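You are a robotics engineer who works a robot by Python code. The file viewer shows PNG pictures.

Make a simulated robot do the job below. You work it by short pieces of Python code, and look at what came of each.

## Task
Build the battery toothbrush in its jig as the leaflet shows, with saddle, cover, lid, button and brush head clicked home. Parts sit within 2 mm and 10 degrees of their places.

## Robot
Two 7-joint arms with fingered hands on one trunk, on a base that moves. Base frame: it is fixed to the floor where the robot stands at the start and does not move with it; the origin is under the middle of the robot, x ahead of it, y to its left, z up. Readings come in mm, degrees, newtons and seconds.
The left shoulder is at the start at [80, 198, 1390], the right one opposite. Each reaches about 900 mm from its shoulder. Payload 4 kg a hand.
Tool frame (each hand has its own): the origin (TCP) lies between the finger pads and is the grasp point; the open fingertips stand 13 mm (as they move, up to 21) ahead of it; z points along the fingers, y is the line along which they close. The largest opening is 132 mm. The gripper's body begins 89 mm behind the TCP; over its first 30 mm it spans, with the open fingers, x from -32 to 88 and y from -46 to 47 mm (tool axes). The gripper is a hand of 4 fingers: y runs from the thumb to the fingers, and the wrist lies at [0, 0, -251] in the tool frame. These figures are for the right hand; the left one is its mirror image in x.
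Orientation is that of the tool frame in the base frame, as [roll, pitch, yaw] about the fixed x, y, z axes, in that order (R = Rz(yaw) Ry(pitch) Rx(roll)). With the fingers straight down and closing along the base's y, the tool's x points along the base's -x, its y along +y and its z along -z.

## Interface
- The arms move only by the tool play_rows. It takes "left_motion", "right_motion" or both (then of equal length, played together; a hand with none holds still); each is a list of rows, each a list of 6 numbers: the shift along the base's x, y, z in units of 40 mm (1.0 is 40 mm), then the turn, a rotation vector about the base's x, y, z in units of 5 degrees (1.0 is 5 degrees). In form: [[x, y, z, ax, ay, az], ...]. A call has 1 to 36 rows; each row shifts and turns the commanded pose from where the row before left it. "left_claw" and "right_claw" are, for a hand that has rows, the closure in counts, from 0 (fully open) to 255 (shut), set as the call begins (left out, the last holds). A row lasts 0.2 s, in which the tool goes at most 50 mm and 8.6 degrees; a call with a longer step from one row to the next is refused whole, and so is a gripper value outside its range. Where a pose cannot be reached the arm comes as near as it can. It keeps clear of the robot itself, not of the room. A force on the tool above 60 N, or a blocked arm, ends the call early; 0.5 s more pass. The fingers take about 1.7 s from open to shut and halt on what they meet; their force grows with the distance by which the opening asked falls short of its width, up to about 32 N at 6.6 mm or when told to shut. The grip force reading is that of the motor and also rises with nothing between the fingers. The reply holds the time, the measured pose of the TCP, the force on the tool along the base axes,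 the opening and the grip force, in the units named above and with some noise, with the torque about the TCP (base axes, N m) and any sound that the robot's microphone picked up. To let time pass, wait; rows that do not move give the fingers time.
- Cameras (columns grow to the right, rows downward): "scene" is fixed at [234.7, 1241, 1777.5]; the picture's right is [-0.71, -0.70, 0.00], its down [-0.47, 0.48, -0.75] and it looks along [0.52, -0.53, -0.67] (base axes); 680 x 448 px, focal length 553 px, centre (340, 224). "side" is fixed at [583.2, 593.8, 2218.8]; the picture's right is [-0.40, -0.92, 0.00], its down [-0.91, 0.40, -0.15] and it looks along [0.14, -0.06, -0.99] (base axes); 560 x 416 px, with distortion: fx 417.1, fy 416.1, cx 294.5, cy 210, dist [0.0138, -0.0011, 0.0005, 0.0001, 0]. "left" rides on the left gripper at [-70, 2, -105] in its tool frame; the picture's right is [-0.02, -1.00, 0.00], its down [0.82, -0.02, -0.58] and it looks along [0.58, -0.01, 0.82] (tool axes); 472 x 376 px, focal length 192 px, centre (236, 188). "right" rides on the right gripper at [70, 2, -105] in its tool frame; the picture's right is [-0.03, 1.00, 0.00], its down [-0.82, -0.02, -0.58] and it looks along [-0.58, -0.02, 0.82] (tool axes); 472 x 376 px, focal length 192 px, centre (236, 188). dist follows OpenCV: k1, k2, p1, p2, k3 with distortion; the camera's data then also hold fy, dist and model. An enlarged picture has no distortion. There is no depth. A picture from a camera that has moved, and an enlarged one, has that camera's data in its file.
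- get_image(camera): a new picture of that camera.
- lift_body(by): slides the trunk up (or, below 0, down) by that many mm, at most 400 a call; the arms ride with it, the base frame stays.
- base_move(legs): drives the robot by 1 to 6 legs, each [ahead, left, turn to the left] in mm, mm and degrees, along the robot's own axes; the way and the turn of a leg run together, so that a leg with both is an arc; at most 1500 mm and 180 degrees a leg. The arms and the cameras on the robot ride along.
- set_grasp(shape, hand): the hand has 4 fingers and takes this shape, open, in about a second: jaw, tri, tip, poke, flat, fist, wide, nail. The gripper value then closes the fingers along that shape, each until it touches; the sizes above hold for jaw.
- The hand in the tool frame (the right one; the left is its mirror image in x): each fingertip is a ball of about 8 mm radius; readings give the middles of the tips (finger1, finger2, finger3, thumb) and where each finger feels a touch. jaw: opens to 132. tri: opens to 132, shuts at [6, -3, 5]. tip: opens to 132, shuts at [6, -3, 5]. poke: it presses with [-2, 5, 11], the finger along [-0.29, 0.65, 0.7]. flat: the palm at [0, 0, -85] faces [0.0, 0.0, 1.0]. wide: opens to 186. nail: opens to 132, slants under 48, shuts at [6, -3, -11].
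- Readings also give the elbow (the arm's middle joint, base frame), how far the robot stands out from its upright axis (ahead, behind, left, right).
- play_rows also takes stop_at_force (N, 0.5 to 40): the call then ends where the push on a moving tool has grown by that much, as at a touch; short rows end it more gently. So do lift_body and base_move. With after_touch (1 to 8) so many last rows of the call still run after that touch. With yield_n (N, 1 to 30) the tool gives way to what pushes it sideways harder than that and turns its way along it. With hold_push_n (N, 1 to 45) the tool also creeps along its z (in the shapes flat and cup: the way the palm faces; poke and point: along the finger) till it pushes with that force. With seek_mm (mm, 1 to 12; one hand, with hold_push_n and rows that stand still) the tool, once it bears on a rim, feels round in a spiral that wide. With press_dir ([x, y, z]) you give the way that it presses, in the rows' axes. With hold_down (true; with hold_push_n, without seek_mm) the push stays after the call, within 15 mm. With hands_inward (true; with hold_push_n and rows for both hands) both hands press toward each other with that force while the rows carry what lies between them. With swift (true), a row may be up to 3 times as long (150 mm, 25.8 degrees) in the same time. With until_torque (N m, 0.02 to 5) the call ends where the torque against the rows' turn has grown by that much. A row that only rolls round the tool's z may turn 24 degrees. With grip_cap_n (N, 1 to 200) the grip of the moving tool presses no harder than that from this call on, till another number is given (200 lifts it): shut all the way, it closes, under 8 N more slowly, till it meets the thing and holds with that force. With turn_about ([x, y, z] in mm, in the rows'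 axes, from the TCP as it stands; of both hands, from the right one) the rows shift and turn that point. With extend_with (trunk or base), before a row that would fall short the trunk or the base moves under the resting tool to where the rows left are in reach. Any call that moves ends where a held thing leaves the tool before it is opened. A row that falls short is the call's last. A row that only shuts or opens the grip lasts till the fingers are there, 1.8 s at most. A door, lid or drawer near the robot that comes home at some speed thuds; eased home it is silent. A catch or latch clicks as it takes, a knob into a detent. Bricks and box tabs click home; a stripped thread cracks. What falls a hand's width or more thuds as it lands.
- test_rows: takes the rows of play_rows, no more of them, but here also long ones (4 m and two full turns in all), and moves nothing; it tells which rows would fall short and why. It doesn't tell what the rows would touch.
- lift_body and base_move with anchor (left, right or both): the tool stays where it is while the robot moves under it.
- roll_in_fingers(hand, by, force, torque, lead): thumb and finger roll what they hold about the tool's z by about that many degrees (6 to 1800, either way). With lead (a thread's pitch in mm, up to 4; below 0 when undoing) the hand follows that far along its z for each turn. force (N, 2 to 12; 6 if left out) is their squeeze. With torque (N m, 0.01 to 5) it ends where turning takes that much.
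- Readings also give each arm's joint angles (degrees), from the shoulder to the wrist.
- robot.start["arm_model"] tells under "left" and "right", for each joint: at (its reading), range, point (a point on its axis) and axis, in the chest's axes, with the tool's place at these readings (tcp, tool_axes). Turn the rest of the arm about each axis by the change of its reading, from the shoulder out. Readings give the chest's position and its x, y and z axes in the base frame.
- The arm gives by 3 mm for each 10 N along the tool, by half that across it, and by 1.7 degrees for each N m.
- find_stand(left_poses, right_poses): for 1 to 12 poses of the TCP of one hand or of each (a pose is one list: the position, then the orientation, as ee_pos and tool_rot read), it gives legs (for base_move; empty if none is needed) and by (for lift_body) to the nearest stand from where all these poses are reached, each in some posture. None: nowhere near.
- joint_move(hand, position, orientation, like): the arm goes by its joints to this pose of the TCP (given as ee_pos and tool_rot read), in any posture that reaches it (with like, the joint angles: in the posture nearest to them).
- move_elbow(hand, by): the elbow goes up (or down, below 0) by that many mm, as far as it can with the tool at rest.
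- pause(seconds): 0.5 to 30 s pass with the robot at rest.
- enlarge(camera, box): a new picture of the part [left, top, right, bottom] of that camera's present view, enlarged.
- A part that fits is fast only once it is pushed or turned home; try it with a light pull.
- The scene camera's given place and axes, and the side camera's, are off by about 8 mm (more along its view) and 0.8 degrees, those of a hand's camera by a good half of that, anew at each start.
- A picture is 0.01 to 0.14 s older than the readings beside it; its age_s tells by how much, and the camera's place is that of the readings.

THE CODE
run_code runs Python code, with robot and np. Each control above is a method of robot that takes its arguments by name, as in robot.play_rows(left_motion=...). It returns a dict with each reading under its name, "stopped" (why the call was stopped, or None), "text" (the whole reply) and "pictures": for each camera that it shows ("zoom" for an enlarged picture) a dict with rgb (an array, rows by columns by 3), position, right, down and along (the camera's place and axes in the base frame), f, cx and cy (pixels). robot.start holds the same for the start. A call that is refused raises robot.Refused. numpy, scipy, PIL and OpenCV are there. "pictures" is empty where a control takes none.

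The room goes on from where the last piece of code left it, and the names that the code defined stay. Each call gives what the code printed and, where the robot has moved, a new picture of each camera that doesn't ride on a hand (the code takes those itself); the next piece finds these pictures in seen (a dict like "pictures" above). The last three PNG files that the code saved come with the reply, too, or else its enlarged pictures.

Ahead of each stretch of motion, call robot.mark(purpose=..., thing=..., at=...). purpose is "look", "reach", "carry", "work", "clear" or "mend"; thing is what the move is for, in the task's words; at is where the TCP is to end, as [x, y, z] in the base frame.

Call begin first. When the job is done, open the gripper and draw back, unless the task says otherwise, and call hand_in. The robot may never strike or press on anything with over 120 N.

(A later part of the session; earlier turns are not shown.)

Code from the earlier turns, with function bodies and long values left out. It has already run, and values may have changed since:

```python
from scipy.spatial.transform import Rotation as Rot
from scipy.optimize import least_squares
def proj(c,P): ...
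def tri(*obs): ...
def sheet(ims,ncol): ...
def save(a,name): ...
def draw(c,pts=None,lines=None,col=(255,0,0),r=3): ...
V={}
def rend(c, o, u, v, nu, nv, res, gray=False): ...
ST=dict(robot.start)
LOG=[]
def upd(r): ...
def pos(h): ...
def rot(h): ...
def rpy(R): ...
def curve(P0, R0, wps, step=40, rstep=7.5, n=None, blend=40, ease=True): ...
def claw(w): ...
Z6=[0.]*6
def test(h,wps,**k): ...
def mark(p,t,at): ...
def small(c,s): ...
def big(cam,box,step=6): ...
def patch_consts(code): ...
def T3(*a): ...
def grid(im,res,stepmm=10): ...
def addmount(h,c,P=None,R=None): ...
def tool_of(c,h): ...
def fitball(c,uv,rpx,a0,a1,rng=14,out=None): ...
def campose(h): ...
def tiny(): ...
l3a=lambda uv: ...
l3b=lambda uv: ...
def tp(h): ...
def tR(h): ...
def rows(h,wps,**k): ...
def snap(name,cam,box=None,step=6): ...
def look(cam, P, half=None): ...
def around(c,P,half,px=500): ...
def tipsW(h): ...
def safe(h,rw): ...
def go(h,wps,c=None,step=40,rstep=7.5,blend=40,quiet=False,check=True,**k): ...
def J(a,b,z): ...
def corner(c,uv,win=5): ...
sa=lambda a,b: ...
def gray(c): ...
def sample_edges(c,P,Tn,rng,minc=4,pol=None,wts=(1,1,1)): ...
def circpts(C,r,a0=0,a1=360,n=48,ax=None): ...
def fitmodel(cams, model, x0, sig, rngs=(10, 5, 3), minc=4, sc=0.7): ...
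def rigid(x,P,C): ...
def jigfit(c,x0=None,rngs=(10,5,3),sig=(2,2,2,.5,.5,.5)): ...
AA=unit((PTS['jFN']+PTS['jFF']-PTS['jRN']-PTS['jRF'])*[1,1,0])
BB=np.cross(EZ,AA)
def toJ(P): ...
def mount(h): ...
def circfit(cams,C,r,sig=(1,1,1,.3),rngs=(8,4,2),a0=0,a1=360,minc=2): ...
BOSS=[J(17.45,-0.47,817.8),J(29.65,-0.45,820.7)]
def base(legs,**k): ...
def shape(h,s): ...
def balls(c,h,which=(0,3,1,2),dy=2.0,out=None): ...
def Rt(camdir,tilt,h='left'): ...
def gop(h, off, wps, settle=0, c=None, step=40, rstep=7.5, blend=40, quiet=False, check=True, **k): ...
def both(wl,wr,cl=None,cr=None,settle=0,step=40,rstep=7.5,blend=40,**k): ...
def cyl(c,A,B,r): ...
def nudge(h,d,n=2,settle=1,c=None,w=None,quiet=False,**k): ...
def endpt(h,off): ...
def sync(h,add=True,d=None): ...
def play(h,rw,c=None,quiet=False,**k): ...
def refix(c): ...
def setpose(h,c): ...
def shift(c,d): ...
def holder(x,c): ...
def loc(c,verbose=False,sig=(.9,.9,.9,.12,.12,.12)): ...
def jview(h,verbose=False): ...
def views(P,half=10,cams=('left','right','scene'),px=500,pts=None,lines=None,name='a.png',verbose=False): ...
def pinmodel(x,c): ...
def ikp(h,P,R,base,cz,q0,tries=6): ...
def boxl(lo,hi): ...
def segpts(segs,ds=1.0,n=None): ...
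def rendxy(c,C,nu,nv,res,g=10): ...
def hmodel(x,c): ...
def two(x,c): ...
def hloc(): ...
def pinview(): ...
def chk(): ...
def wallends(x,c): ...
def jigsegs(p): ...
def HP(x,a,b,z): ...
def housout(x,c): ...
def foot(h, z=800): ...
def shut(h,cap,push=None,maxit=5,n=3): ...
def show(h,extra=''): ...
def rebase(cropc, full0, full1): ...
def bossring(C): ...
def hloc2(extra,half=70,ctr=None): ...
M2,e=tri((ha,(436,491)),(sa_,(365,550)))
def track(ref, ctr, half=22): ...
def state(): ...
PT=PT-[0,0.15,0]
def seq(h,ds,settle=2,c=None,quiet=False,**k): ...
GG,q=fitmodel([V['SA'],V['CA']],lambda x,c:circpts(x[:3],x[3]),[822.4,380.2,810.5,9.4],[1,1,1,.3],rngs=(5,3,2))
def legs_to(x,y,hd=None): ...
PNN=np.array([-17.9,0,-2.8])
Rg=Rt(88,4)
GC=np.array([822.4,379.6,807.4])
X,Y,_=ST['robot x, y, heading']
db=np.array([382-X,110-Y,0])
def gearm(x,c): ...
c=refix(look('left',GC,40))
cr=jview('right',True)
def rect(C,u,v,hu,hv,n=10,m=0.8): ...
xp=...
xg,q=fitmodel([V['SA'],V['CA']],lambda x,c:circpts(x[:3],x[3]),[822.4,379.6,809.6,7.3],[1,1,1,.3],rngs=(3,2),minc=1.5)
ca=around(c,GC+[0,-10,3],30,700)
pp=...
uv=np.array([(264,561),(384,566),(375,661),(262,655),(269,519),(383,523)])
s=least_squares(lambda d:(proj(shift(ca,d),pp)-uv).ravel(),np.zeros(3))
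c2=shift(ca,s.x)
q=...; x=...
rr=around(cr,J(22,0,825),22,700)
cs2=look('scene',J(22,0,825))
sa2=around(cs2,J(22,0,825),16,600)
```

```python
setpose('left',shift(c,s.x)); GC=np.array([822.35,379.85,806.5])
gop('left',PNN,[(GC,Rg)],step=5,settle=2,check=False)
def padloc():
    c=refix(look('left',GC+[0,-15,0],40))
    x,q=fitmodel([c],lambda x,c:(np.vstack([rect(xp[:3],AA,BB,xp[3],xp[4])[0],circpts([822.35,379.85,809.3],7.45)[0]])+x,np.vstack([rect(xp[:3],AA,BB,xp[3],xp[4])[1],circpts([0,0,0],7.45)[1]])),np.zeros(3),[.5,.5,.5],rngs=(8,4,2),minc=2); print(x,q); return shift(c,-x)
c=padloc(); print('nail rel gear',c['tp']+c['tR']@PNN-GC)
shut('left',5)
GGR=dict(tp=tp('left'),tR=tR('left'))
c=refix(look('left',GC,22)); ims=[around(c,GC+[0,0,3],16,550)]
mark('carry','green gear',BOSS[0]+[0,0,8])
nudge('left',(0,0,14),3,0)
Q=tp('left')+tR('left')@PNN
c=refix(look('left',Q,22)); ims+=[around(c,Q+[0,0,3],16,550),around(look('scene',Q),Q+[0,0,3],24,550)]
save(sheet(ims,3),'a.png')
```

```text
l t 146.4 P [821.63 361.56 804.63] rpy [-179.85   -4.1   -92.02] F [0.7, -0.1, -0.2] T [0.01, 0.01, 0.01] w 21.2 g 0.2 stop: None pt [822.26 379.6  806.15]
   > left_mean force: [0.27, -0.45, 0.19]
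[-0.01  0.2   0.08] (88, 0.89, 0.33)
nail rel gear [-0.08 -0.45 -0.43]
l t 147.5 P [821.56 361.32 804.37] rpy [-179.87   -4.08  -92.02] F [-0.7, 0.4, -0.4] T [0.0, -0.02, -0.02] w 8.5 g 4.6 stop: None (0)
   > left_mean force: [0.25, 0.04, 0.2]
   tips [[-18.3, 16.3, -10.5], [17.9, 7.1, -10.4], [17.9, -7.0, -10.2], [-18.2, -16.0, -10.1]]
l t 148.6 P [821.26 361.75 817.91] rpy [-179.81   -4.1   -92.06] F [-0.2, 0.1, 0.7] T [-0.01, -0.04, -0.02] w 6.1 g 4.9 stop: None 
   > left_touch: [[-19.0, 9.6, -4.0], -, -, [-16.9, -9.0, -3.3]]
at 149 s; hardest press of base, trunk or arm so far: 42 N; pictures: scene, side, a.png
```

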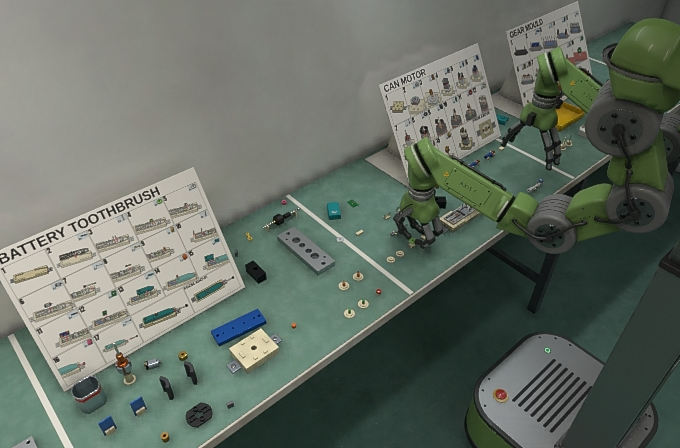

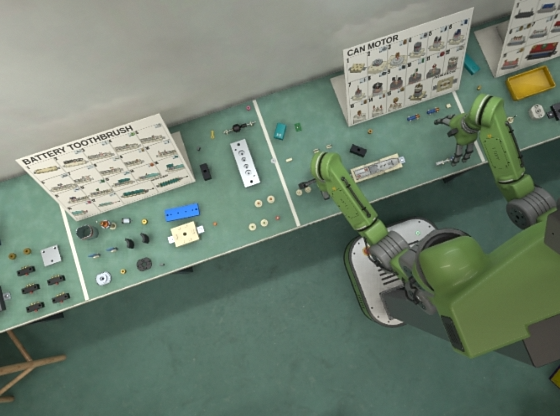

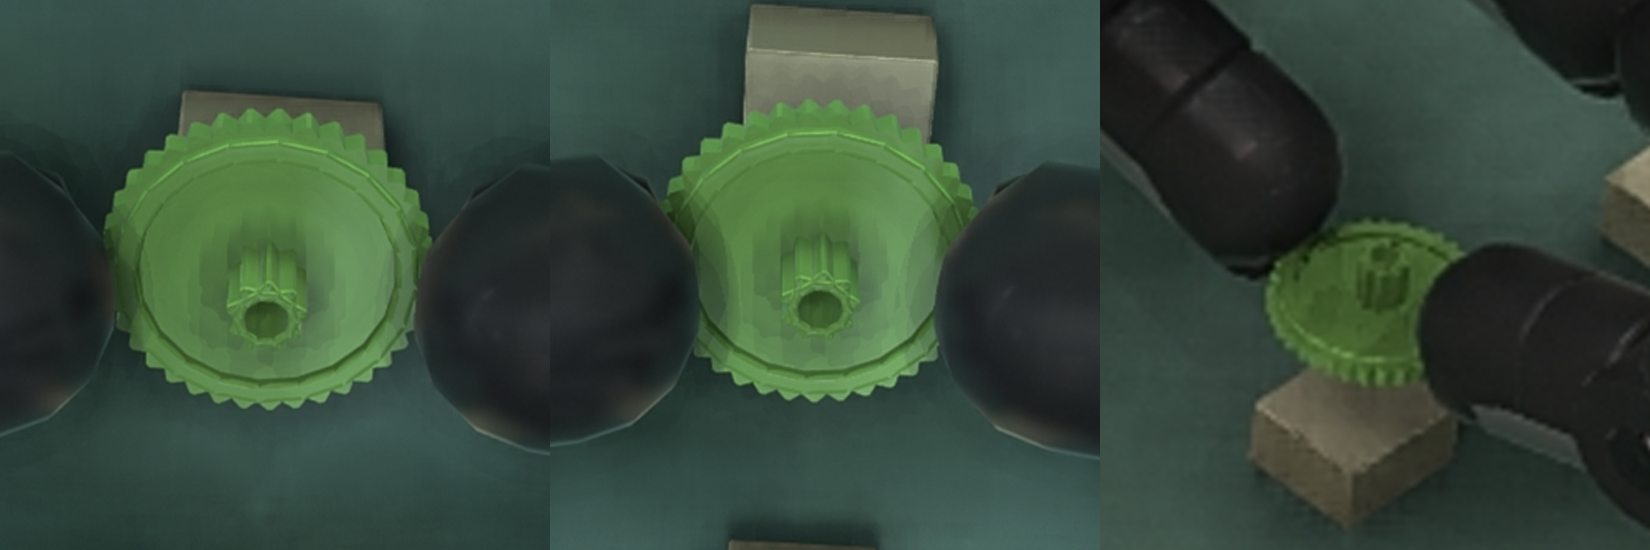

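```python
GB=np.array([-17.9,0,-3.4]); P1=J(17.8,0,831.7)
mark('carry','green gear',P1-tR('left')@GB-[0,0,6])
E=tp('left')+tR('left')@GB
gop('left',GB,[(E+[0,0,32],None),(P1+[0,0,24],None),(P1+[0,0,17],None)],step=30,blend=16,settle=2)
E=tp('left')+tR('left')@GB
W=views(P1+[0,0,9],18,px=600,pts=lambda:[P1,tp('left')+tR('left')@GB],verbose=True)
```

```text
l t 151.4 P [793.35 142.02 847.49] rpy [-179.79   -4.12  -92.07] F [0.0, -0.2, -0.1] T [-0.02, 0.03, 0.0] w 6.0 g 4.3 stop: None pt [793.99 160.1  849.6 ]
   > left_mean force: [0.02, -0.28, -0.27]
   > left_touch: [[-18.9, 10.1, -4.1], -, -, [-17.1, -8.8, -3.0]]
loc left [-0.03  0.31 -0.61 -0.13 -0.04 -0.05] (152, 0.8, 0.11)
loc right [ 0.32 -0.15  0.49 -0.06 -0.07  0.14] (209, 0.96, 0.1)
at 151 s; hardest press of base, trunk or arm so far: 42 N; pictures: scene, side, a.png
```

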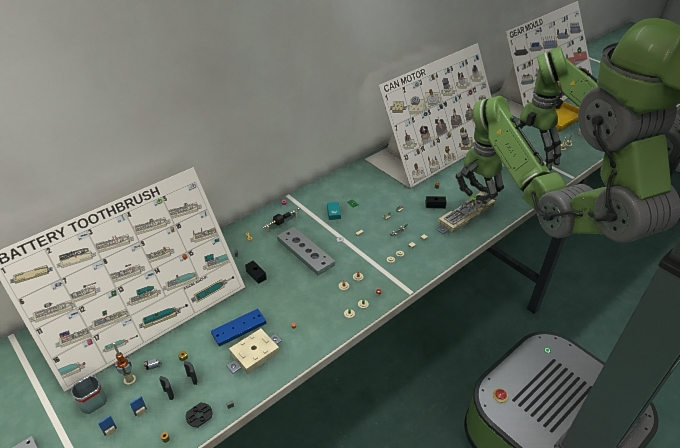

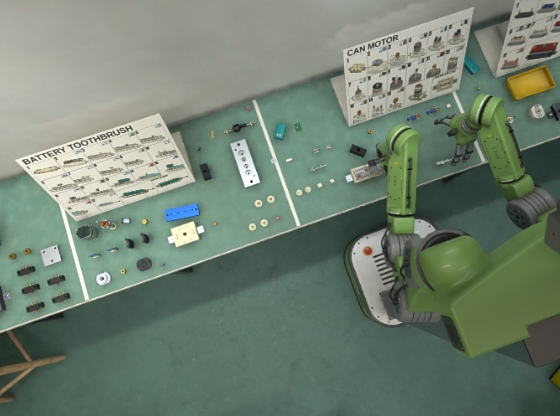

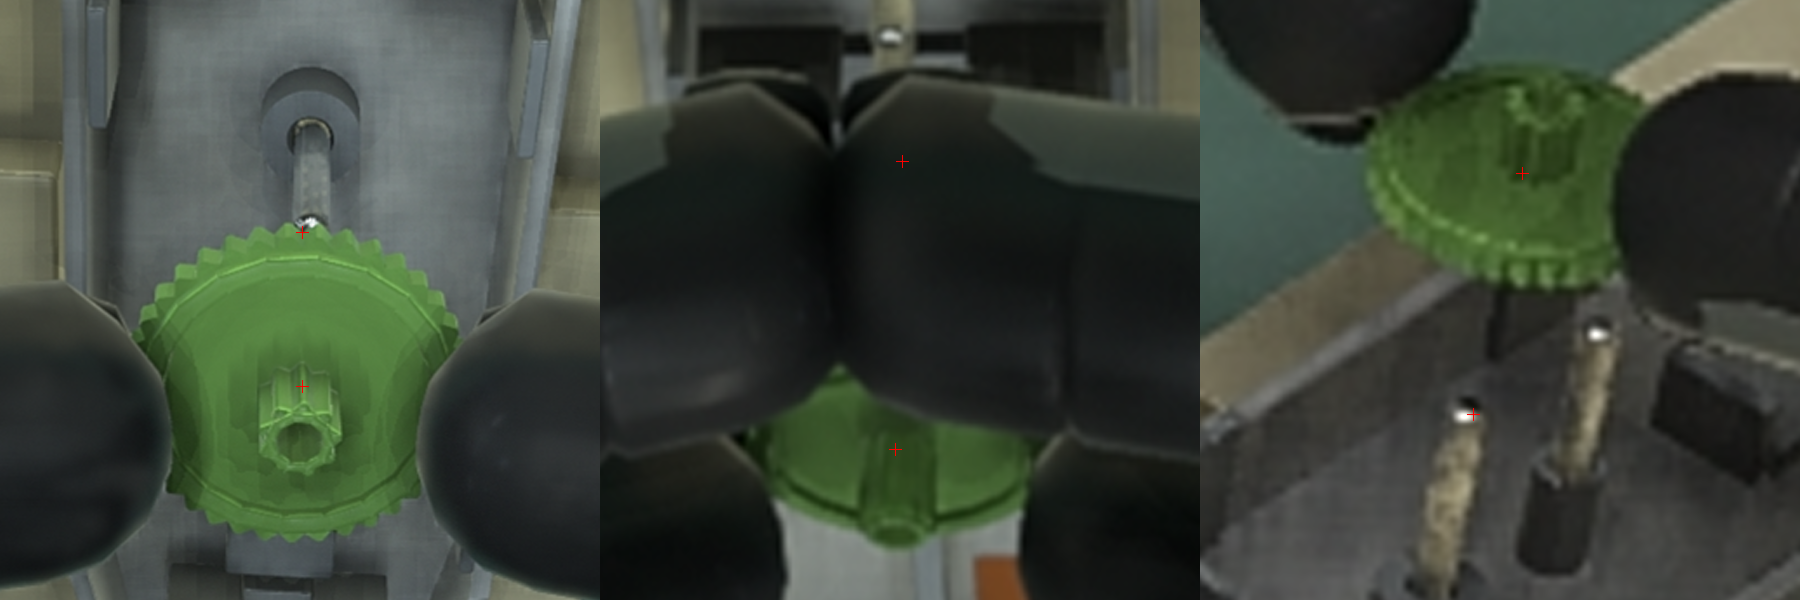

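```python
P1,e=tri((rr,(342,486)),(W['scene'],(268,407)),(W['left'],(311,229))); print('pin1 top',toJ(P1),e)
P2,e=tri((rr,(339,368)),(W['scene'],(398,326))); print('pin2 top',toJ(P2),e)
bt,e=tri((W['left'],(298,440)),(W['right'],(299,531)),(W['scene'],(345,101))); print('bore top',toJ(bt),e)
def gearlines(x,H=7.1,zr=2.5,rr_=7.45,zt=2.1,rt=9.7):
    R=Rot.from_rotvec(np.radians([x[3],x[4],0])).as_matrix(); u,v,n=R.T
    return [circpts(x[:3]+n*z,r,n=60,ax=(u,v)) for z,r in((H,1.35),(zr,rr_),(zt,rt),(0,rt))]
def gfit(x,c):
    L=gearlines(x); return np.vstack([L[0][0],L[1][0]]),np.vstack([L[0][1],L[1][1]])
cams=[W['left_full'],W['right_full'],W['scene_full']]
xg,q=fitmodel(cams,gfit,[*(bt-[0,0,7.1]),0,0],[.5,.5,.5,3,3],rngs=(5,3,2),minc=1.5); print(toJ(xg[:3]),xg[3:],q)
close=lambda p:np.vstack([p,p[:1]])
save(sheet([draw(around(c_,xg[:3]+[0,0,3],13,600),lines=[close(l[0]) for l in gearlines(xg)]) for c_ in cams],3),'a.png')
```

```text
pin1 top [ 17.88   0.57 831.63] [0.08, 0.24, 0.23]
pin2 top [ 30.35   0.42 831.62] [0.08, 0.08]
bore top [ 18.51   0.06 855.25] [0.13, 0.11, 0.14]
[ 18.41  -0.12 848.34] [-1.3   3.16] (254, 0.76, 0.5)
at 151 s; hardest press of base, trunk or arm so far: 42 N; pictures: a.png
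```

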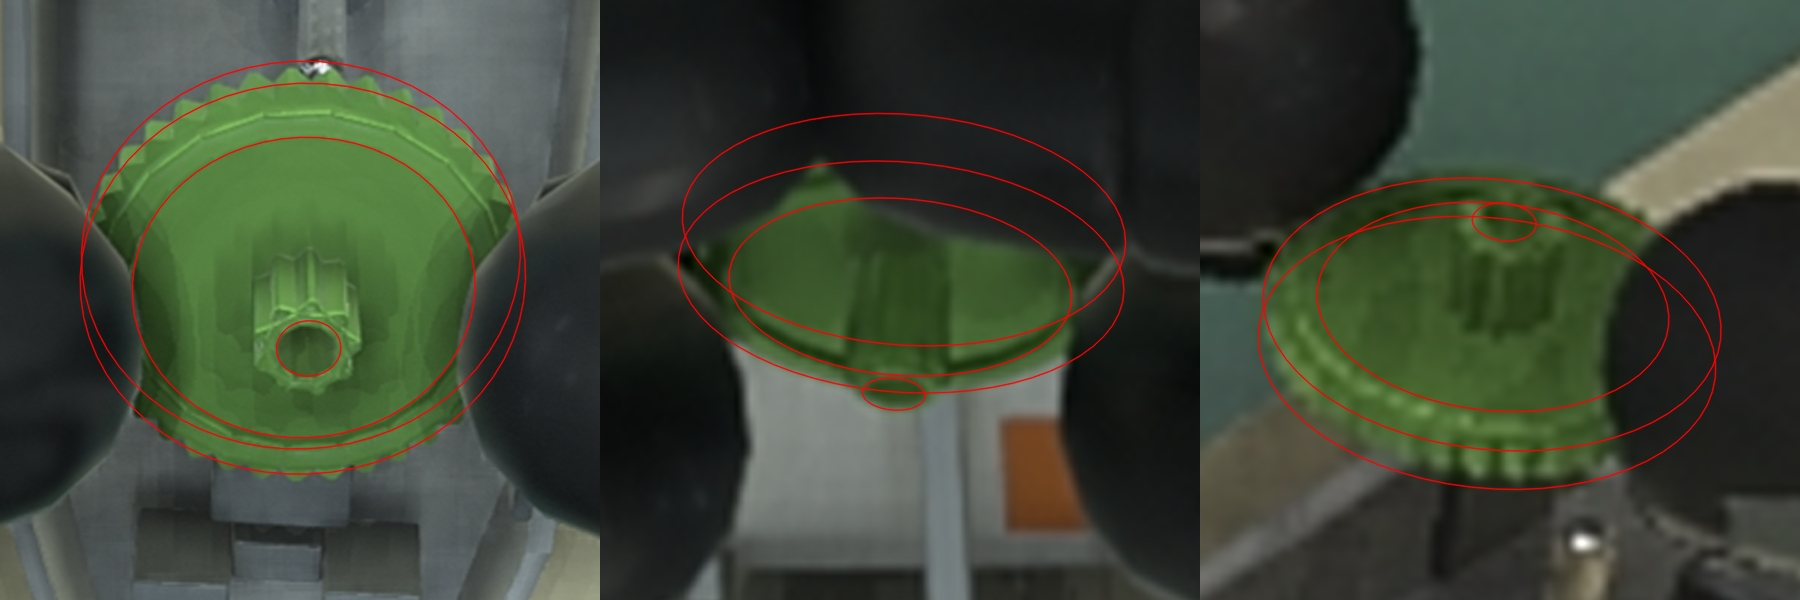

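```python
import inspect
import dis
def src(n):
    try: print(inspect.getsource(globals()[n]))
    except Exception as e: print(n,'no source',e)
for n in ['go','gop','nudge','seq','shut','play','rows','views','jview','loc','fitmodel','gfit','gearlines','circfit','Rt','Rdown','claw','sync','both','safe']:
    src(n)
```

```text
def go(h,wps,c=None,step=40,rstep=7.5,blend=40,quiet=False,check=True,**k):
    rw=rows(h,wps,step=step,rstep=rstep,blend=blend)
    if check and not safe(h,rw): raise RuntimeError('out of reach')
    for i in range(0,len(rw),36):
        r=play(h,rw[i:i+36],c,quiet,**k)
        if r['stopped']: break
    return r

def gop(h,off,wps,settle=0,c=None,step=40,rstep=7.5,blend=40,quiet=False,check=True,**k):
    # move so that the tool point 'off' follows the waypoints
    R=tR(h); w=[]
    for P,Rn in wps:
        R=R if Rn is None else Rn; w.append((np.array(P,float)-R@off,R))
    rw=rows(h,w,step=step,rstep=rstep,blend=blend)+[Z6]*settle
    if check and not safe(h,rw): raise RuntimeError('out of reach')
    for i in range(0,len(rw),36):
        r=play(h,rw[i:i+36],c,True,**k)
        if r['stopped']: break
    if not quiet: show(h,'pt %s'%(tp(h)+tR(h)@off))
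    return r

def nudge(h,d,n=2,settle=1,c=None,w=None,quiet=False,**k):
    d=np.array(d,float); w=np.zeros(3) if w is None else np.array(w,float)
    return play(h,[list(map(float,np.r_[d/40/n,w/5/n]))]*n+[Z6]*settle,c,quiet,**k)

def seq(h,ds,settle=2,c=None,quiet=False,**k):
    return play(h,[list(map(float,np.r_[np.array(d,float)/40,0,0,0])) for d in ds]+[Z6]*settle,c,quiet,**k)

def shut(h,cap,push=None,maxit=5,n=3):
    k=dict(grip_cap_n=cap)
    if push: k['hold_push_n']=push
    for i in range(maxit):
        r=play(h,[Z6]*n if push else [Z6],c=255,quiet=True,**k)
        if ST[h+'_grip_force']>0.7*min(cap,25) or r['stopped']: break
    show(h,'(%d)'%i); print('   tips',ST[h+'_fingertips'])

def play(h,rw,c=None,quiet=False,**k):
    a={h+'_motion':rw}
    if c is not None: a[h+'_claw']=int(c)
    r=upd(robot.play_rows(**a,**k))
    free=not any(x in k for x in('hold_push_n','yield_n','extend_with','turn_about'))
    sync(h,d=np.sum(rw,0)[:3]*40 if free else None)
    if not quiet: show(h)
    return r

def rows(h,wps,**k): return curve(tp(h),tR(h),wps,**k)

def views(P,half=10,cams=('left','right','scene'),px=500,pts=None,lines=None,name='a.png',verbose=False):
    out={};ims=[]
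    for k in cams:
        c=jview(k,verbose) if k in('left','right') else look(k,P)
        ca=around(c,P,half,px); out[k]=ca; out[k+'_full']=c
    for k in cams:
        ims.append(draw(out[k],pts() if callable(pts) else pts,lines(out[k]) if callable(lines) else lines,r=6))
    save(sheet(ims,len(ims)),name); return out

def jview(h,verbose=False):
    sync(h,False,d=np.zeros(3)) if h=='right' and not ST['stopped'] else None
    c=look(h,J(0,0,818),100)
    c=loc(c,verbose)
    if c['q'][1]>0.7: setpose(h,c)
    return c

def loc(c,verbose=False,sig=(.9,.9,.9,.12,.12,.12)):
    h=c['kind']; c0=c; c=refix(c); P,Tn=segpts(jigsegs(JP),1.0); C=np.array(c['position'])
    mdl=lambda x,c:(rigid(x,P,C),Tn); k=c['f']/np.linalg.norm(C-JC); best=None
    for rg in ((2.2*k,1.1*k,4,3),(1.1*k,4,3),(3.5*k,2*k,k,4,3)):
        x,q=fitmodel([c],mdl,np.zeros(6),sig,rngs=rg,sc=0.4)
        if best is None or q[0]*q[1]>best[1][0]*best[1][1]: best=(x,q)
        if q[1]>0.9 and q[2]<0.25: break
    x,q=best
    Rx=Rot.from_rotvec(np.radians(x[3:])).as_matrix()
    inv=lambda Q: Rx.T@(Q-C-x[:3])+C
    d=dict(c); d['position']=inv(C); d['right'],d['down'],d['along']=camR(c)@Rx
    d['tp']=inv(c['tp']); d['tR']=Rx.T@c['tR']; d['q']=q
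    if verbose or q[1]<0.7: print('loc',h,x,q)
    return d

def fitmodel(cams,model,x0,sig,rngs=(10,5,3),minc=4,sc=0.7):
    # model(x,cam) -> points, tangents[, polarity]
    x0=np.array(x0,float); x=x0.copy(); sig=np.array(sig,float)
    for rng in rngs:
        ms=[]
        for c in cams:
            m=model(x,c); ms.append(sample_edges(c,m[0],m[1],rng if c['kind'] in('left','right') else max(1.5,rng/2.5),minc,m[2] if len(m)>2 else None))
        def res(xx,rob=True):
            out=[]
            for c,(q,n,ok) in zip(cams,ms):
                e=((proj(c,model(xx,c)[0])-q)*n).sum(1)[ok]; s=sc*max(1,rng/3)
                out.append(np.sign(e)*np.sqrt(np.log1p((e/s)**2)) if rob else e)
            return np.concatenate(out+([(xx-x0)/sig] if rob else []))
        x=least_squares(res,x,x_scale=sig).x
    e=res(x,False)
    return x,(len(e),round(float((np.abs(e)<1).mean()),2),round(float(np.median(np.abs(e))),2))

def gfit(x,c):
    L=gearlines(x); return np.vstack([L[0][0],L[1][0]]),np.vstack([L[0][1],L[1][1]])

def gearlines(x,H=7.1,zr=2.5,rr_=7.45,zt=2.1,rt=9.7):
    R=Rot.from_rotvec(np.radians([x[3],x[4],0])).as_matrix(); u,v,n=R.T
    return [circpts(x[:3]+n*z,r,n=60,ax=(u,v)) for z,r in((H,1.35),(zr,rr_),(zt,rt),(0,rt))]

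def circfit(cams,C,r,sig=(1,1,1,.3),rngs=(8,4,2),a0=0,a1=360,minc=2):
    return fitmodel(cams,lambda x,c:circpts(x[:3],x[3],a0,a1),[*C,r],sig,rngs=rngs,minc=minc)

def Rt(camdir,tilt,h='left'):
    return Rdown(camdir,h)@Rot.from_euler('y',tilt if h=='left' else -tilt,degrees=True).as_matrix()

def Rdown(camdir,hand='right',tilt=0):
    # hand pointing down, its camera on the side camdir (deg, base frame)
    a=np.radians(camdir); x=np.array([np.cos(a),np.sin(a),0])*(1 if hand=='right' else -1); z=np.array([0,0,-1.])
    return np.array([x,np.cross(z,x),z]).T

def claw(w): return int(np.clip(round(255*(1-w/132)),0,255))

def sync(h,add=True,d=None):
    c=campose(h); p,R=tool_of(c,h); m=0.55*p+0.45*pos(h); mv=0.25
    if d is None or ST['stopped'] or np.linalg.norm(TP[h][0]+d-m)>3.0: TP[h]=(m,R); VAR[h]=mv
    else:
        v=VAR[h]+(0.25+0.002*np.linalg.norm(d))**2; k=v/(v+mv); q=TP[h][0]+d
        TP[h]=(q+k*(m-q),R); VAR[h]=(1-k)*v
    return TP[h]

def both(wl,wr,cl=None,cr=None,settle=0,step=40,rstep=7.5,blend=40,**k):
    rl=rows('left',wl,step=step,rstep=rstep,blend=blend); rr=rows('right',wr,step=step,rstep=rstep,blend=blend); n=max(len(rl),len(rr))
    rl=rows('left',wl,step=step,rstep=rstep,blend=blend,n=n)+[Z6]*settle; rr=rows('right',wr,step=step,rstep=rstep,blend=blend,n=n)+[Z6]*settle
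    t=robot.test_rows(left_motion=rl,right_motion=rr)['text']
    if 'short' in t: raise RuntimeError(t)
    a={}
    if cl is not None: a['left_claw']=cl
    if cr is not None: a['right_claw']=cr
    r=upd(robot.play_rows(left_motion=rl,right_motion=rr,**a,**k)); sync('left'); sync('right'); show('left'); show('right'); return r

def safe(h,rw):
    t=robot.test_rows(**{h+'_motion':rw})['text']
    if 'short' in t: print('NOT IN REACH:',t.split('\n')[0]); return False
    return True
at 151 s; hardest press of base, trunk or arm so far: 42 N; pictures: none, as the robot has not moved
```

```python
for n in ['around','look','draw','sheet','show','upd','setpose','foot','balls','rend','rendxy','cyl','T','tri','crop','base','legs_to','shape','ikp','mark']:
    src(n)
print(P1,P2,xg, tp('left'), tR('left'))
W=views(J(18,0,838),22,px=600)
print(ST['text'])
```

```text
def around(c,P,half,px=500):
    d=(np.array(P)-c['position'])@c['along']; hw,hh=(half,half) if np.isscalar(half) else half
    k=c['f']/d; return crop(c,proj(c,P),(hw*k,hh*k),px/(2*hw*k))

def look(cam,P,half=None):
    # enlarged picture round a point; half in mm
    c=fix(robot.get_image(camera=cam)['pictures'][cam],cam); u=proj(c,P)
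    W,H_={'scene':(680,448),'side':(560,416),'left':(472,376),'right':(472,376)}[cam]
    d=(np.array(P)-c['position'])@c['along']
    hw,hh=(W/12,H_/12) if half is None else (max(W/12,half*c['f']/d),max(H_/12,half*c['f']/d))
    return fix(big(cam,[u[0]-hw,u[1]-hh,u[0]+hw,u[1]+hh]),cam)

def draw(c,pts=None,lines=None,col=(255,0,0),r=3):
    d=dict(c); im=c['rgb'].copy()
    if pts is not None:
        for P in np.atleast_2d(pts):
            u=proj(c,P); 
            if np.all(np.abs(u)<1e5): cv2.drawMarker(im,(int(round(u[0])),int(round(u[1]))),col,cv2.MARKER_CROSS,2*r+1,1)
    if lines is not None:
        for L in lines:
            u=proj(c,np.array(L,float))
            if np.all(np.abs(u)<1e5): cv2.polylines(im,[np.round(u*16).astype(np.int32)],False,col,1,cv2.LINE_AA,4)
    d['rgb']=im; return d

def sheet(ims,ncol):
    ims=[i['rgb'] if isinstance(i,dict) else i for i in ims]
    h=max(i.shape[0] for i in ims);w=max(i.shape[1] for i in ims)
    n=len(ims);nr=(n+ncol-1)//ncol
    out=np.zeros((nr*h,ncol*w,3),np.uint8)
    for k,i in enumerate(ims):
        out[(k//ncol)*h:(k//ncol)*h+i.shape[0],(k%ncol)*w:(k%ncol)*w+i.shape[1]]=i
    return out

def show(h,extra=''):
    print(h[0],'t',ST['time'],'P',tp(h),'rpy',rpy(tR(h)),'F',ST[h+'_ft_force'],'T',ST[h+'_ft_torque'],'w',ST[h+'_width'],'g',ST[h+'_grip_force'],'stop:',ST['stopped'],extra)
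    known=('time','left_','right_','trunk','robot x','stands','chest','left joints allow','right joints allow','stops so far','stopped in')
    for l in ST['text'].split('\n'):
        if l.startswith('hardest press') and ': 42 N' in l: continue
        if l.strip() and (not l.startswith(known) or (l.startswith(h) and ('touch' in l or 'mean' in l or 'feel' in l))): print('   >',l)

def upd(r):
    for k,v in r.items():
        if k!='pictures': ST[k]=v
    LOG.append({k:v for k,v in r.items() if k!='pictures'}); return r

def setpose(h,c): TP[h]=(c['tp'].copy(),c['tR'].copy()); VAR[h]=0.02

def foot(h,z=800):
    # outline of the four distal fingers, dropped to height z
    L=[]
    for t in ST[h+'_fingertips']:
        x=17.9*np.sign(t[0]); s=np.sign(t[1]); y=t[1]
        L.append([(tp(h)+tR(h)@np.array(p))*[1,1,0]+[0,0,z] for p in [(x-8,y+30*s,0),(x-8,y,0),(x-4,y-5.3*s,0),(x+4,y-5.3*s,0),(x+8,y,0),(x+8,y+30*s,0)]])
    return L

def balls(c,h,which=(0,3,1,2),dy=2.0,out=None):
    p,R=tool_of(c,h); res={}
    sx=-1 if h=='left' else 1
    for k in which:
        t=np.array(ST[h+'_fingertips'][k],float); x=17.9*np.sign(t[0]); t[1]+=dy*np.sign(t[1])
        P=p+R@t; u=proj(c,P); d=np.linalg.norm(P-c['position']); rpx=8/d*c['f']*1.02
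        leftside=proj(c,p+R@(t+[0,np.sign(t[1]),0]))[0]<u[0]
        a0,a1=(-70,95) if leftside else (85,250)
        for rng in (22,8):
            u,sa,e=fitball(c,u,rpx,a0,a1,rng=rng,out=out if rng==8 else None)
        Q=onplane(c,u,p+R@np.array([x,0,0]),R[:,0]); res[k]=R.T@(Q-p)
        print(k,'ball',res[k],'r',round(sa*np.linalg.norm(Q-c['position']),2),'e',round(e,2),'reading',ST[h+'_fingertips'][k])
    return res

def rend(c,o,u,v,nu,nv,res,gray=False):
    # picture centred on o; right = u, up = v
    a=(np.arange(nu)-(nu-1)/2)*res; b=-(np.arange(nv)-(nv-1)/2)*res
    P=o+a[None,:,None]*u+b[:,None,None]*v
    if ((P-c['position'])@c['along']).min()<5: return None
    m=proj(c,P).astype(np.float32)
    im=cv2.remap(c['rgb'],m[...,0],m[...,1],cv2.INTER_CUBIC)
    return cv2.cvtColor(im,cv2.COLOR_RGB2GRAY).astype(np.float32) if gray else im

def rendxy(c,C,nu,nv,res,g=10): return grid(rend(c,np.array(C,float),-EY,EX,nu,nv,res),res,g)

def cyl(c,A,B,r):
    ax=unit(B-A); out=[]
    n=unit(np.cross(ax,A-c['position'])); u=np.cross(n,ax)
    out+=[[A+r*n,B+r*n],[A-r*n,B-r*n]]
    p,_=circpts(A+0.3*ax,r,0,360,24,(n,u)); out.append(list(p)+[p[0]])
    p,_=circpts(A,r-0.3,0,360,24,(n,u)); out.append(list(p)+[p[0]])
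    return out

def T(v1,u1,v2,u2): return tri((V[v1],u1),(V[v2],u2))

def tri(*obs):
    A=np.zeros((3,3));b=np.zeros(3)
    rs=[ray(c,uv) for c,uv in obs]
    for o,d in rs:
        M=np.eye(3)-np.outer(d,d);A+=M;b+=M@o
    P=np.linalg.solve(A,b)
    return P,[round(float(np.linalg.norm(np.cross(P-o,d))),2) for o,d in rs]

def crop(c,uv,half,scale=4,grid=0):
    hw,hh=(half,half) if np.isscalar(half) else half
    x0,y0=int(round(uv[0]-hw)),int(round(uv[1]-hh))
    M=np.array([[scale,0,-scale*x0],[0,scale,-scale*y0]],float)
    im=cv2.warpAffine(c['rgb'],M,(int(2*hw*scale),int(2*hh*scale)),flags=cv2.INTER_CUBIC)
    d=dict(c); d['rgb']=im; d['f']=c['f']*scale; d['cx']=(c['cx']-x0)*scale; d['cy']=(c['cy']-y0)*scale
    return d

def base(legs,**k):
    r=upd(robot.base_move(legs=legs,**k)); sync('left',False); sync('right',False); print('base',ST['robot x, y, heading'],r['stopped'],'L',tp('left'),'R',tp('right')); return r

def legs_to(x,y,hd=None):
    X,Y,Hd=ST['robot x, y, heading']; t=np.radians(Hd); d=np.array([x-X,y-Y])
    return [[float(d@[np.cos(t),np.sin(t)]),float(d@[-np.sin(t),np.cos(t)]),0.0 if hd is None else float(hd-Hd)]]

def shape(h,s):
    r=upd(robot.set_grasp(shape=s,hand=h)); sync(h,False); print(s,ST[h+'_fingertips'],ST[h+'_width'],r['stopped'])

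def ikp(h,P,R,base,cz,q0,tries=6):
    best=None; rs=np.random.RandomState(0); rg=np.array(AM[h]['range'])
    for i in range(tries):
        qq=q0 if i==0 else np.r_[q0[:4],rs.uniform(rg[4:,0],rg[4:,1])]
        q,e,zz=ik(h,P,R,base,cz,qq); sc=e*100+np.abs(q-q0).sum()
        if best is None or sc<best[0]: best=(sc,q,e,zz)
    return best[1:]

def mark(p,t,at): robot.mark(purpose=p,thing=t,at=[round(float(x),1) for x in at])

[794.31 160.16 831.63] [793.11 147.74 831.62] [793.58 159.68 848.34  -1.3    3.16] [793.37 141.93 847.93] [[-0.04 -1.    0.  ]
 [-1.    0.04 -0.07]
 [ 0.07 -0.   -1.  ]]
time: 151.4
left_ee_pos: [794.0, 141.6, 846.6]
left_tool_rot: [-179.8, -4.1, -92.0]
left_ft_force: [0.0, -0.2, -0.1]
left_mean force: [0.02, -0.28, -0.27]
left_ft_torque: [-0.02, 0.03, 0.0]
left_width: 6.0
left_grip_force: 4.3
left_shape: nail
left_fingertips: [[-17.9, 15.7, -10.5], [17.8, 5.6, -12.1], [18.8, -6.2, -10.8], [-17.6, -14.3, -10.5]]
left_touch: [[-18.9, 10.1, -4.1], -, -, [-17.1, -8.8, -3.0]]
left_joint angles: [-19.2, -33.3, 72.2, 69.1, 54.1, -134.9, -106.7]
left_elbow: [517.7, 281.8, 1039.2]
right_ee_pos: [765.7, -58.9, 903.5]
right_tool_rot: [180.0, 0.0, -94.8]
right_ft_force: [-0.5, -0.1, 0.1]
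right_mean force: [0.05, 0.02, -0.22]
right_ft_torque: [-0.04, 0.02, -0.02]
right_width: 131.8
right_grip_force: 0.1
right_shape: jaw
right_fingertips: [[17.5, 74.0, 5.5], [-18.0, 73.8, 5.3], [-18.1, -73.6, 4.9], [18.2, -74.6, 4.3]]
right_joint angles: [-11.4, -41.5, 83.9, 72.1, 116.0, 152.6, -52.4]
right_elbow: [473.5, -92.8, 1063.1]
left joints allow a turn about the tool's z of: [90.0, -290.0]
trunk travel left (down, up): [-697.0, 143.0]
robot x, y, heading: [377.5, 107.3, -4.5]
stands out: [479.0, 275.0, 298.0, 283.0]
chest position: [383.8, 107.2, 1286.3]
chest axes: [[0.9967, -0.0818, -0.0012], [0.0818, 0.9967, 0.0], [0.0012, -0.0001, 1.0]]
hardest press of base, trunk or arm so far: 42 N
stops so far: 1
at 151 s; hardest press of base, trunk or arm so far: 42 N; pictures: a.png
```

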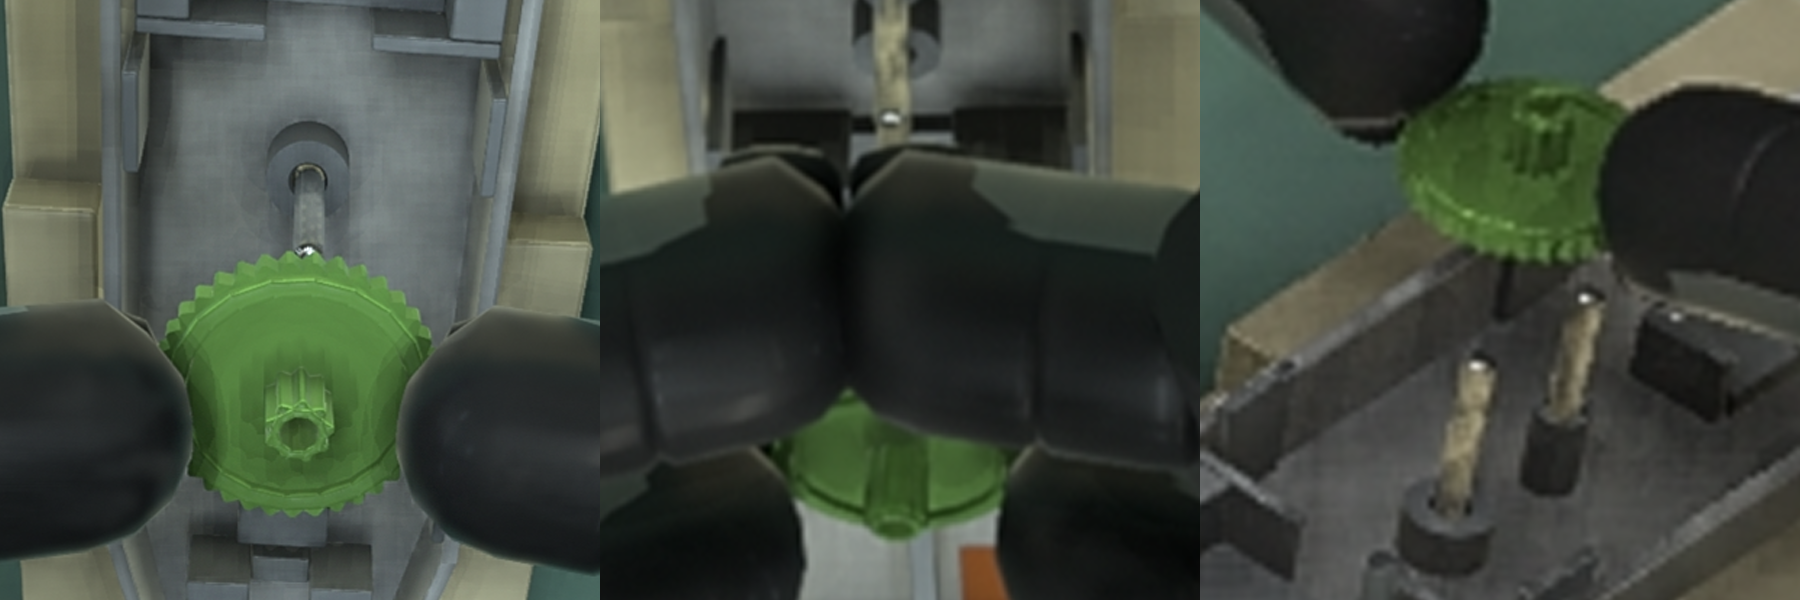

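```python
xg2,q=fitmodel([W['left'],W['scene']],gfit,xg,(1,1,1,2,2),rngs=(8,4,2),minc=3)
print(toJ(xg2[:3]),xg2[3:],q)
G=J(18.45,-0.05,848.3)
offG=tR('left').T@(G-tp('left')); print(offG)
mark('carry','green gear',P1+[0,0,-4]-tR('left')@offG)
gop('left',offG,[(P1+[0,0,1.2],None)],settle=2,step=8)
W=views(P1+[0,0,1],16,px=600,pts=lambda:[P1,tp('left')+tR('left')@offG])
print(toJ(tp('left')+tR('left')@offG))
xg2,q=fitmodel([W['left'],W['scene']],gfit,np.r_[tp('left')+tR('left')@offG,xg[3:]],(.5,.5,.5,2,2),rngs=(8,4,2),minc=3)
print(toJ(xg2[:3]),xg2[3:],q)
```

```text
[ 18.3   -0.26 848.79] [-2.49  3.04] (91, 0.68, 0.62)
[-17.64   0.35  -1.6 ]
l t 152.5 P [793.82 142.48 832.55] rpy [-179.88   -4.21  -92.01] F [-0.3, 0.1, 0.5] T [-0.03, -0.03, 0.0] w 6.0 g 4.7 stop: None pt [794.09 160.19 832.85]
   > left_mean force: [0.57, 0.01, -0.08]
   > left_touch: [[-19.9, 10.0, -4.2], -, -, [-17.4, -8.9, -2.3]]
[ 17.61   1.   832.68]
[ 17.61   0.82 833.04] [-3.98  4.14] (70, 0.7, 0.58)
at 153 s; hardest press of base, trunk or arm so far: 42 N; pictures: scene, side, a.png
```

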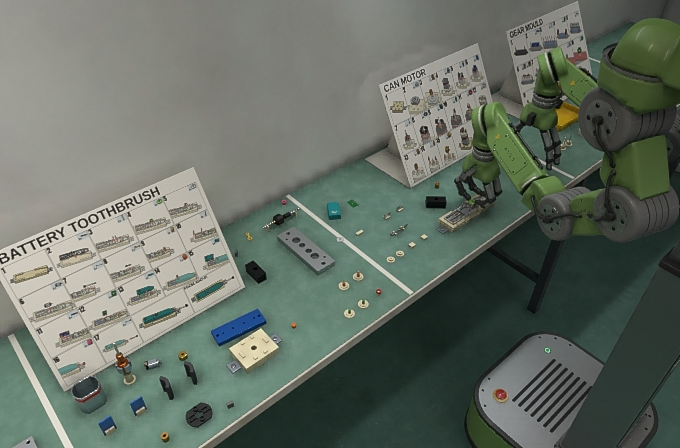

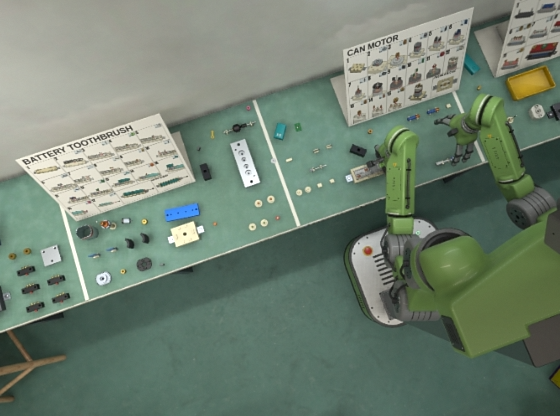

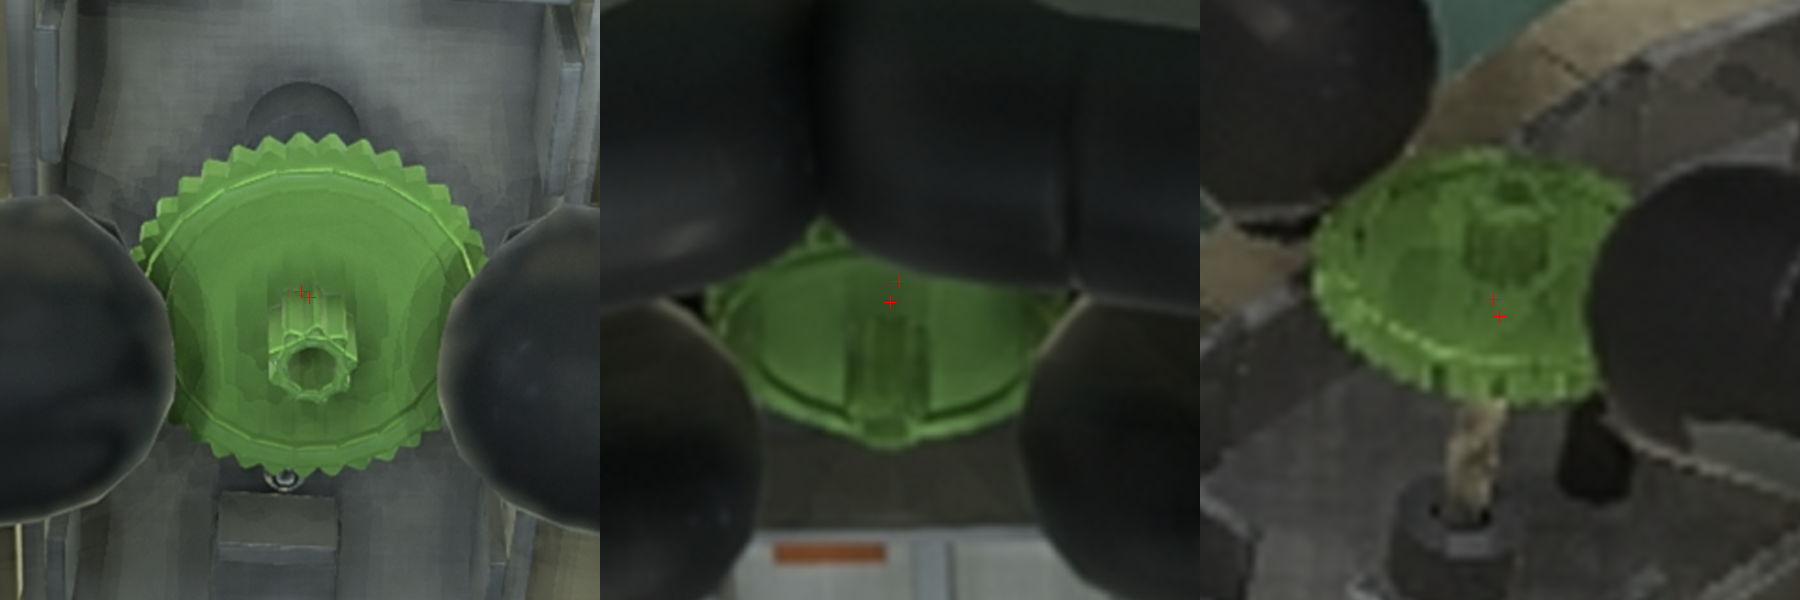

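```python
d=0.25*AA-0.35*BB
seq('left',[d+[0,0,-0.4]]+[[0,0,-1.0]]*3,settle=2,stop_at_force=2.0)
W=views(P1+[0,0,0],16,px=600,pts=lambda:[P1,tp('left')+tR('left')@offG])
print(toJ(tp('left')+tR('left')@offG))
xg2,q=fitmodel([W['left'],W['scene']],gfit,np.r_[tp('left')+tR('left')@offG,xg[3:]],(.5,.5,.5,2,2),rngs=(8,4,2),minc=3)
print(toJ(xg2[:3]),xg2[3:],q)
```

```text
l t 154.1 P [794.09 142.44 828.64] rpy [-179.75   -4.02  -92.03] F [-0.2, 0.1, -0.7] T [-0.06, -0.02, -0.01] w 6.0 g 5.2 stop: None 
   > left_mean force: [0.06, -0.02, 0.09]
   > left_touch: [[-18.9, 10.4, -3.8], -, -, [-16.7, -8.4, -2.9]]
[ 17.73   0.84 828.75]
[ 17.79   0.48 829.01] [-4.79  3.96] (87, 0.77, 0.6)
at 154 s; hardest press of base, trunk or arm so far: 42 N; pictures: scene, side, a.png
```

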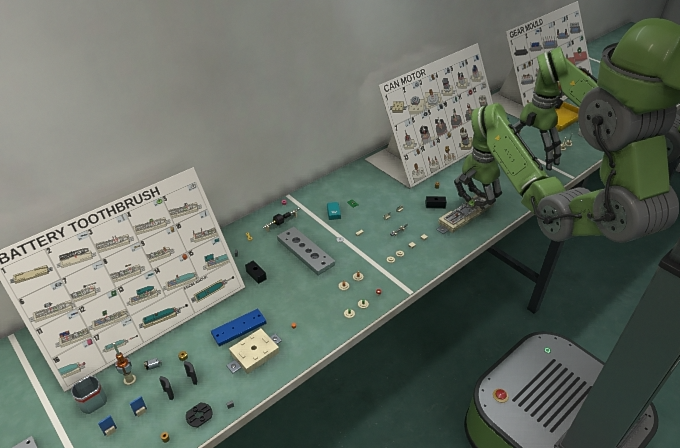

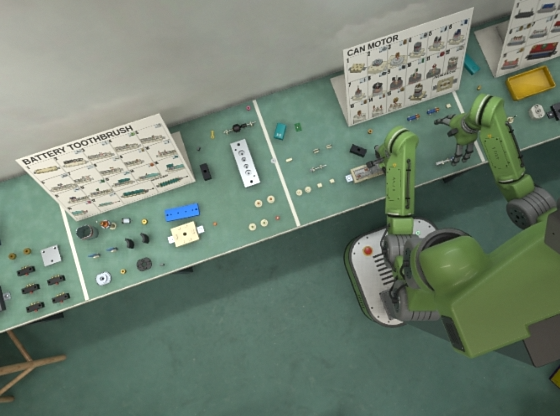

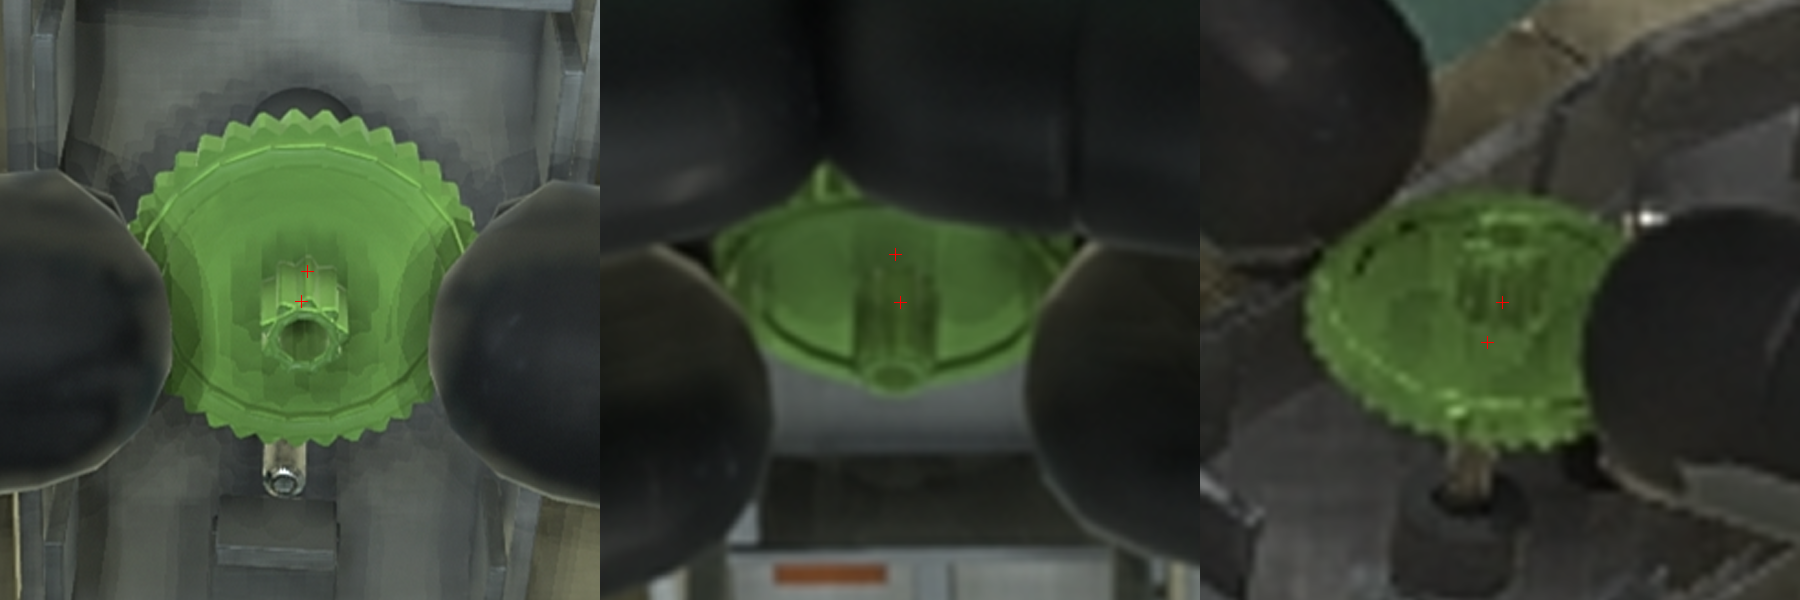

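```python
seen_=set()
for l in LOG:
    if l.get('left_shape')=='nail':
        k=round(l['left_width'])
        if k not in seen_:
            seen_.add(k); print(l['time'],l['left_width'],l['left_ee_pos'],l['left_fingertips'])
tiny()
```

```text
58.7 121.2 [829.4, 481.6, 871.7] [[-17.9, 67.2, 8.1], [17.4, 68.1, 8.7], [17.9, -70.6, 7.2], [-18.4, -69.4, 6.6]]
61.2 18.3 [829.8, 482.7, 822.9] [[-17.9, 15.2, -10.3], [17.9, 15.0, -11.0], [18.0, -15.2, -10.4], [-18.1, -21.0, -11.1]]
61.8 13.3 [829.6, 482.7, 823.0] [[-17.8, 11.4, -11.6], [18.0, 12.6, -11.8], [18.2, -12.2, -11.9], [-18.5, -14.7, -11.7]]
63.4 12.3 [832.7, 518.3, 799.4] [[-18.1, 15.1, -10.6], [18.1, 14.0, -10.8], [17.2, -13.8, -11.0], [-17.8, -14.0, -10.3]]
65.7 0.0 [833.1, 519.8, 797.7] [[-18.8, 5.6, -10.7], [17.7, 5.7, -11.3], [18.0, -5.8, -11.3], [-18.0, -5.3, -10.4]]
76.8 10.1 [833.4, 465.3, 829.3] [[-18.2, 12.7, -11.0], [17.2, 13.2, -11.3], [18.1, -12.9, -10.5], [-17.3, -14.0, -11.4]]
94.4 124.7 [818.3, 337.5, 857.3] [[-17.7, 71.5, 6.5], [17.9, 71.0, 6.9], [18.2, -71.3, 7.1], [-19.0, -71.7, 6.3]]
97.3 20.4 [818.6, 335.6, 824.3] [[-18.3, 17.6, -10.7], [17.8, 18.3, -10.9], [17.8, -17.9, -11.2], [-17.3, -18.9, -10.2]]
99.0 21.0 [822.5, 339.1, 799.0] [[-18.3, 17.6, -10.7], [17.8, 18.3, -10.9], [17.8, -17.9, -11.2], [-17.3, -18.9, -10.2]]
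101.0 7.5 [823.6, 338.4, 795.5] [[-17.9, 7.2, -10.9], [17.2, 14.7, -11.1], [17.5, -14.5, -10.9], [-18.1, -9.6, -11.1]]
107.4 4.3 [820.2, 338.6, 797.9] [[-18.0, 5.3, -11.7], [17.3, 14.0, -11.1], [18.0, -15.3, -10.7], [-17.5, -8.2, -11.2]]
112.7 24.2 [755.9, 348.0, 796.6] [[-18.6, 19.1, -11.4], [17.9, 19.6, -11.8], [18.5, -20.0, -11.2], [-18.1, -21.0, -11.1]]
114.4 22.9 [752.5, 344.8, 806.1] [[-18.6, 19.1, -11.4], [17.8, 19.4, -11.5], [18.5, -20.0, -11.2], [-17.8, -18.7, -10.8]]
137.9 9.1 [796.2, 156.4, 846.9] [[-18.3, 11.7, -11.6], [18.1, 13.1, -11.1], [17.6, -14.6, -10.5], [-17.9, -12.1, -10.7]]
148.6 6.1 [821.3, 361.6, 817.1] [[-17.9, 15.7, -10.5], [17.8, 5.6, -12.1], [18.8, -6.2, -10.8], [-17.6, -14.3, -10.5]]
at 154 s; hardest press of base, trunk or arm so far: 42 N; pictures: z.png
```

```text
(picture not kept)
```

```python
seq('left',[[0,0,-1.6]]*3,settle=1,stop_at_force=2.5)
mark('clear','green gear',tp('left'))
play('left',[Z6]*4,c=claw(22))
print(ST['left_fingertips'])
W=views(P1+[0,0,-8],18,px=600,pts=lambda:[P1])
```

```text
l t 155.1 P [794.34 142.56 823.62] rpy [-179.8    -4.06  -92.08] F [-1.0, -0.1, 0.9] T [0.01, 0.01, 0.0] w 5.6 g 5.5 stop: None 
   > left_touch: [[-19.6, 10.9, -3.7], -, -, [-17.0, -8.7, -3.9]]
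l t 157.1 P [794.37 142.53 823.58] rpy [-179.78   -4.1   -92.07] F [-0.2, -0.3, -0.3] T [0.03, 0.02, -0.03] w 22.8 g 0.1 stop: None 
   > left_mean force: [-0.14, 0.05, 0.15]
[[-18.8, 19.9, -11.0], [17.6, 18.6, -11.5], [18.1, -19.4, -10.7], [-17.1, -19.8, -11.4]]
at 157 s; hardest press of base, trunk or arm so far: 42 N; pictures: scene, side, a.png
```

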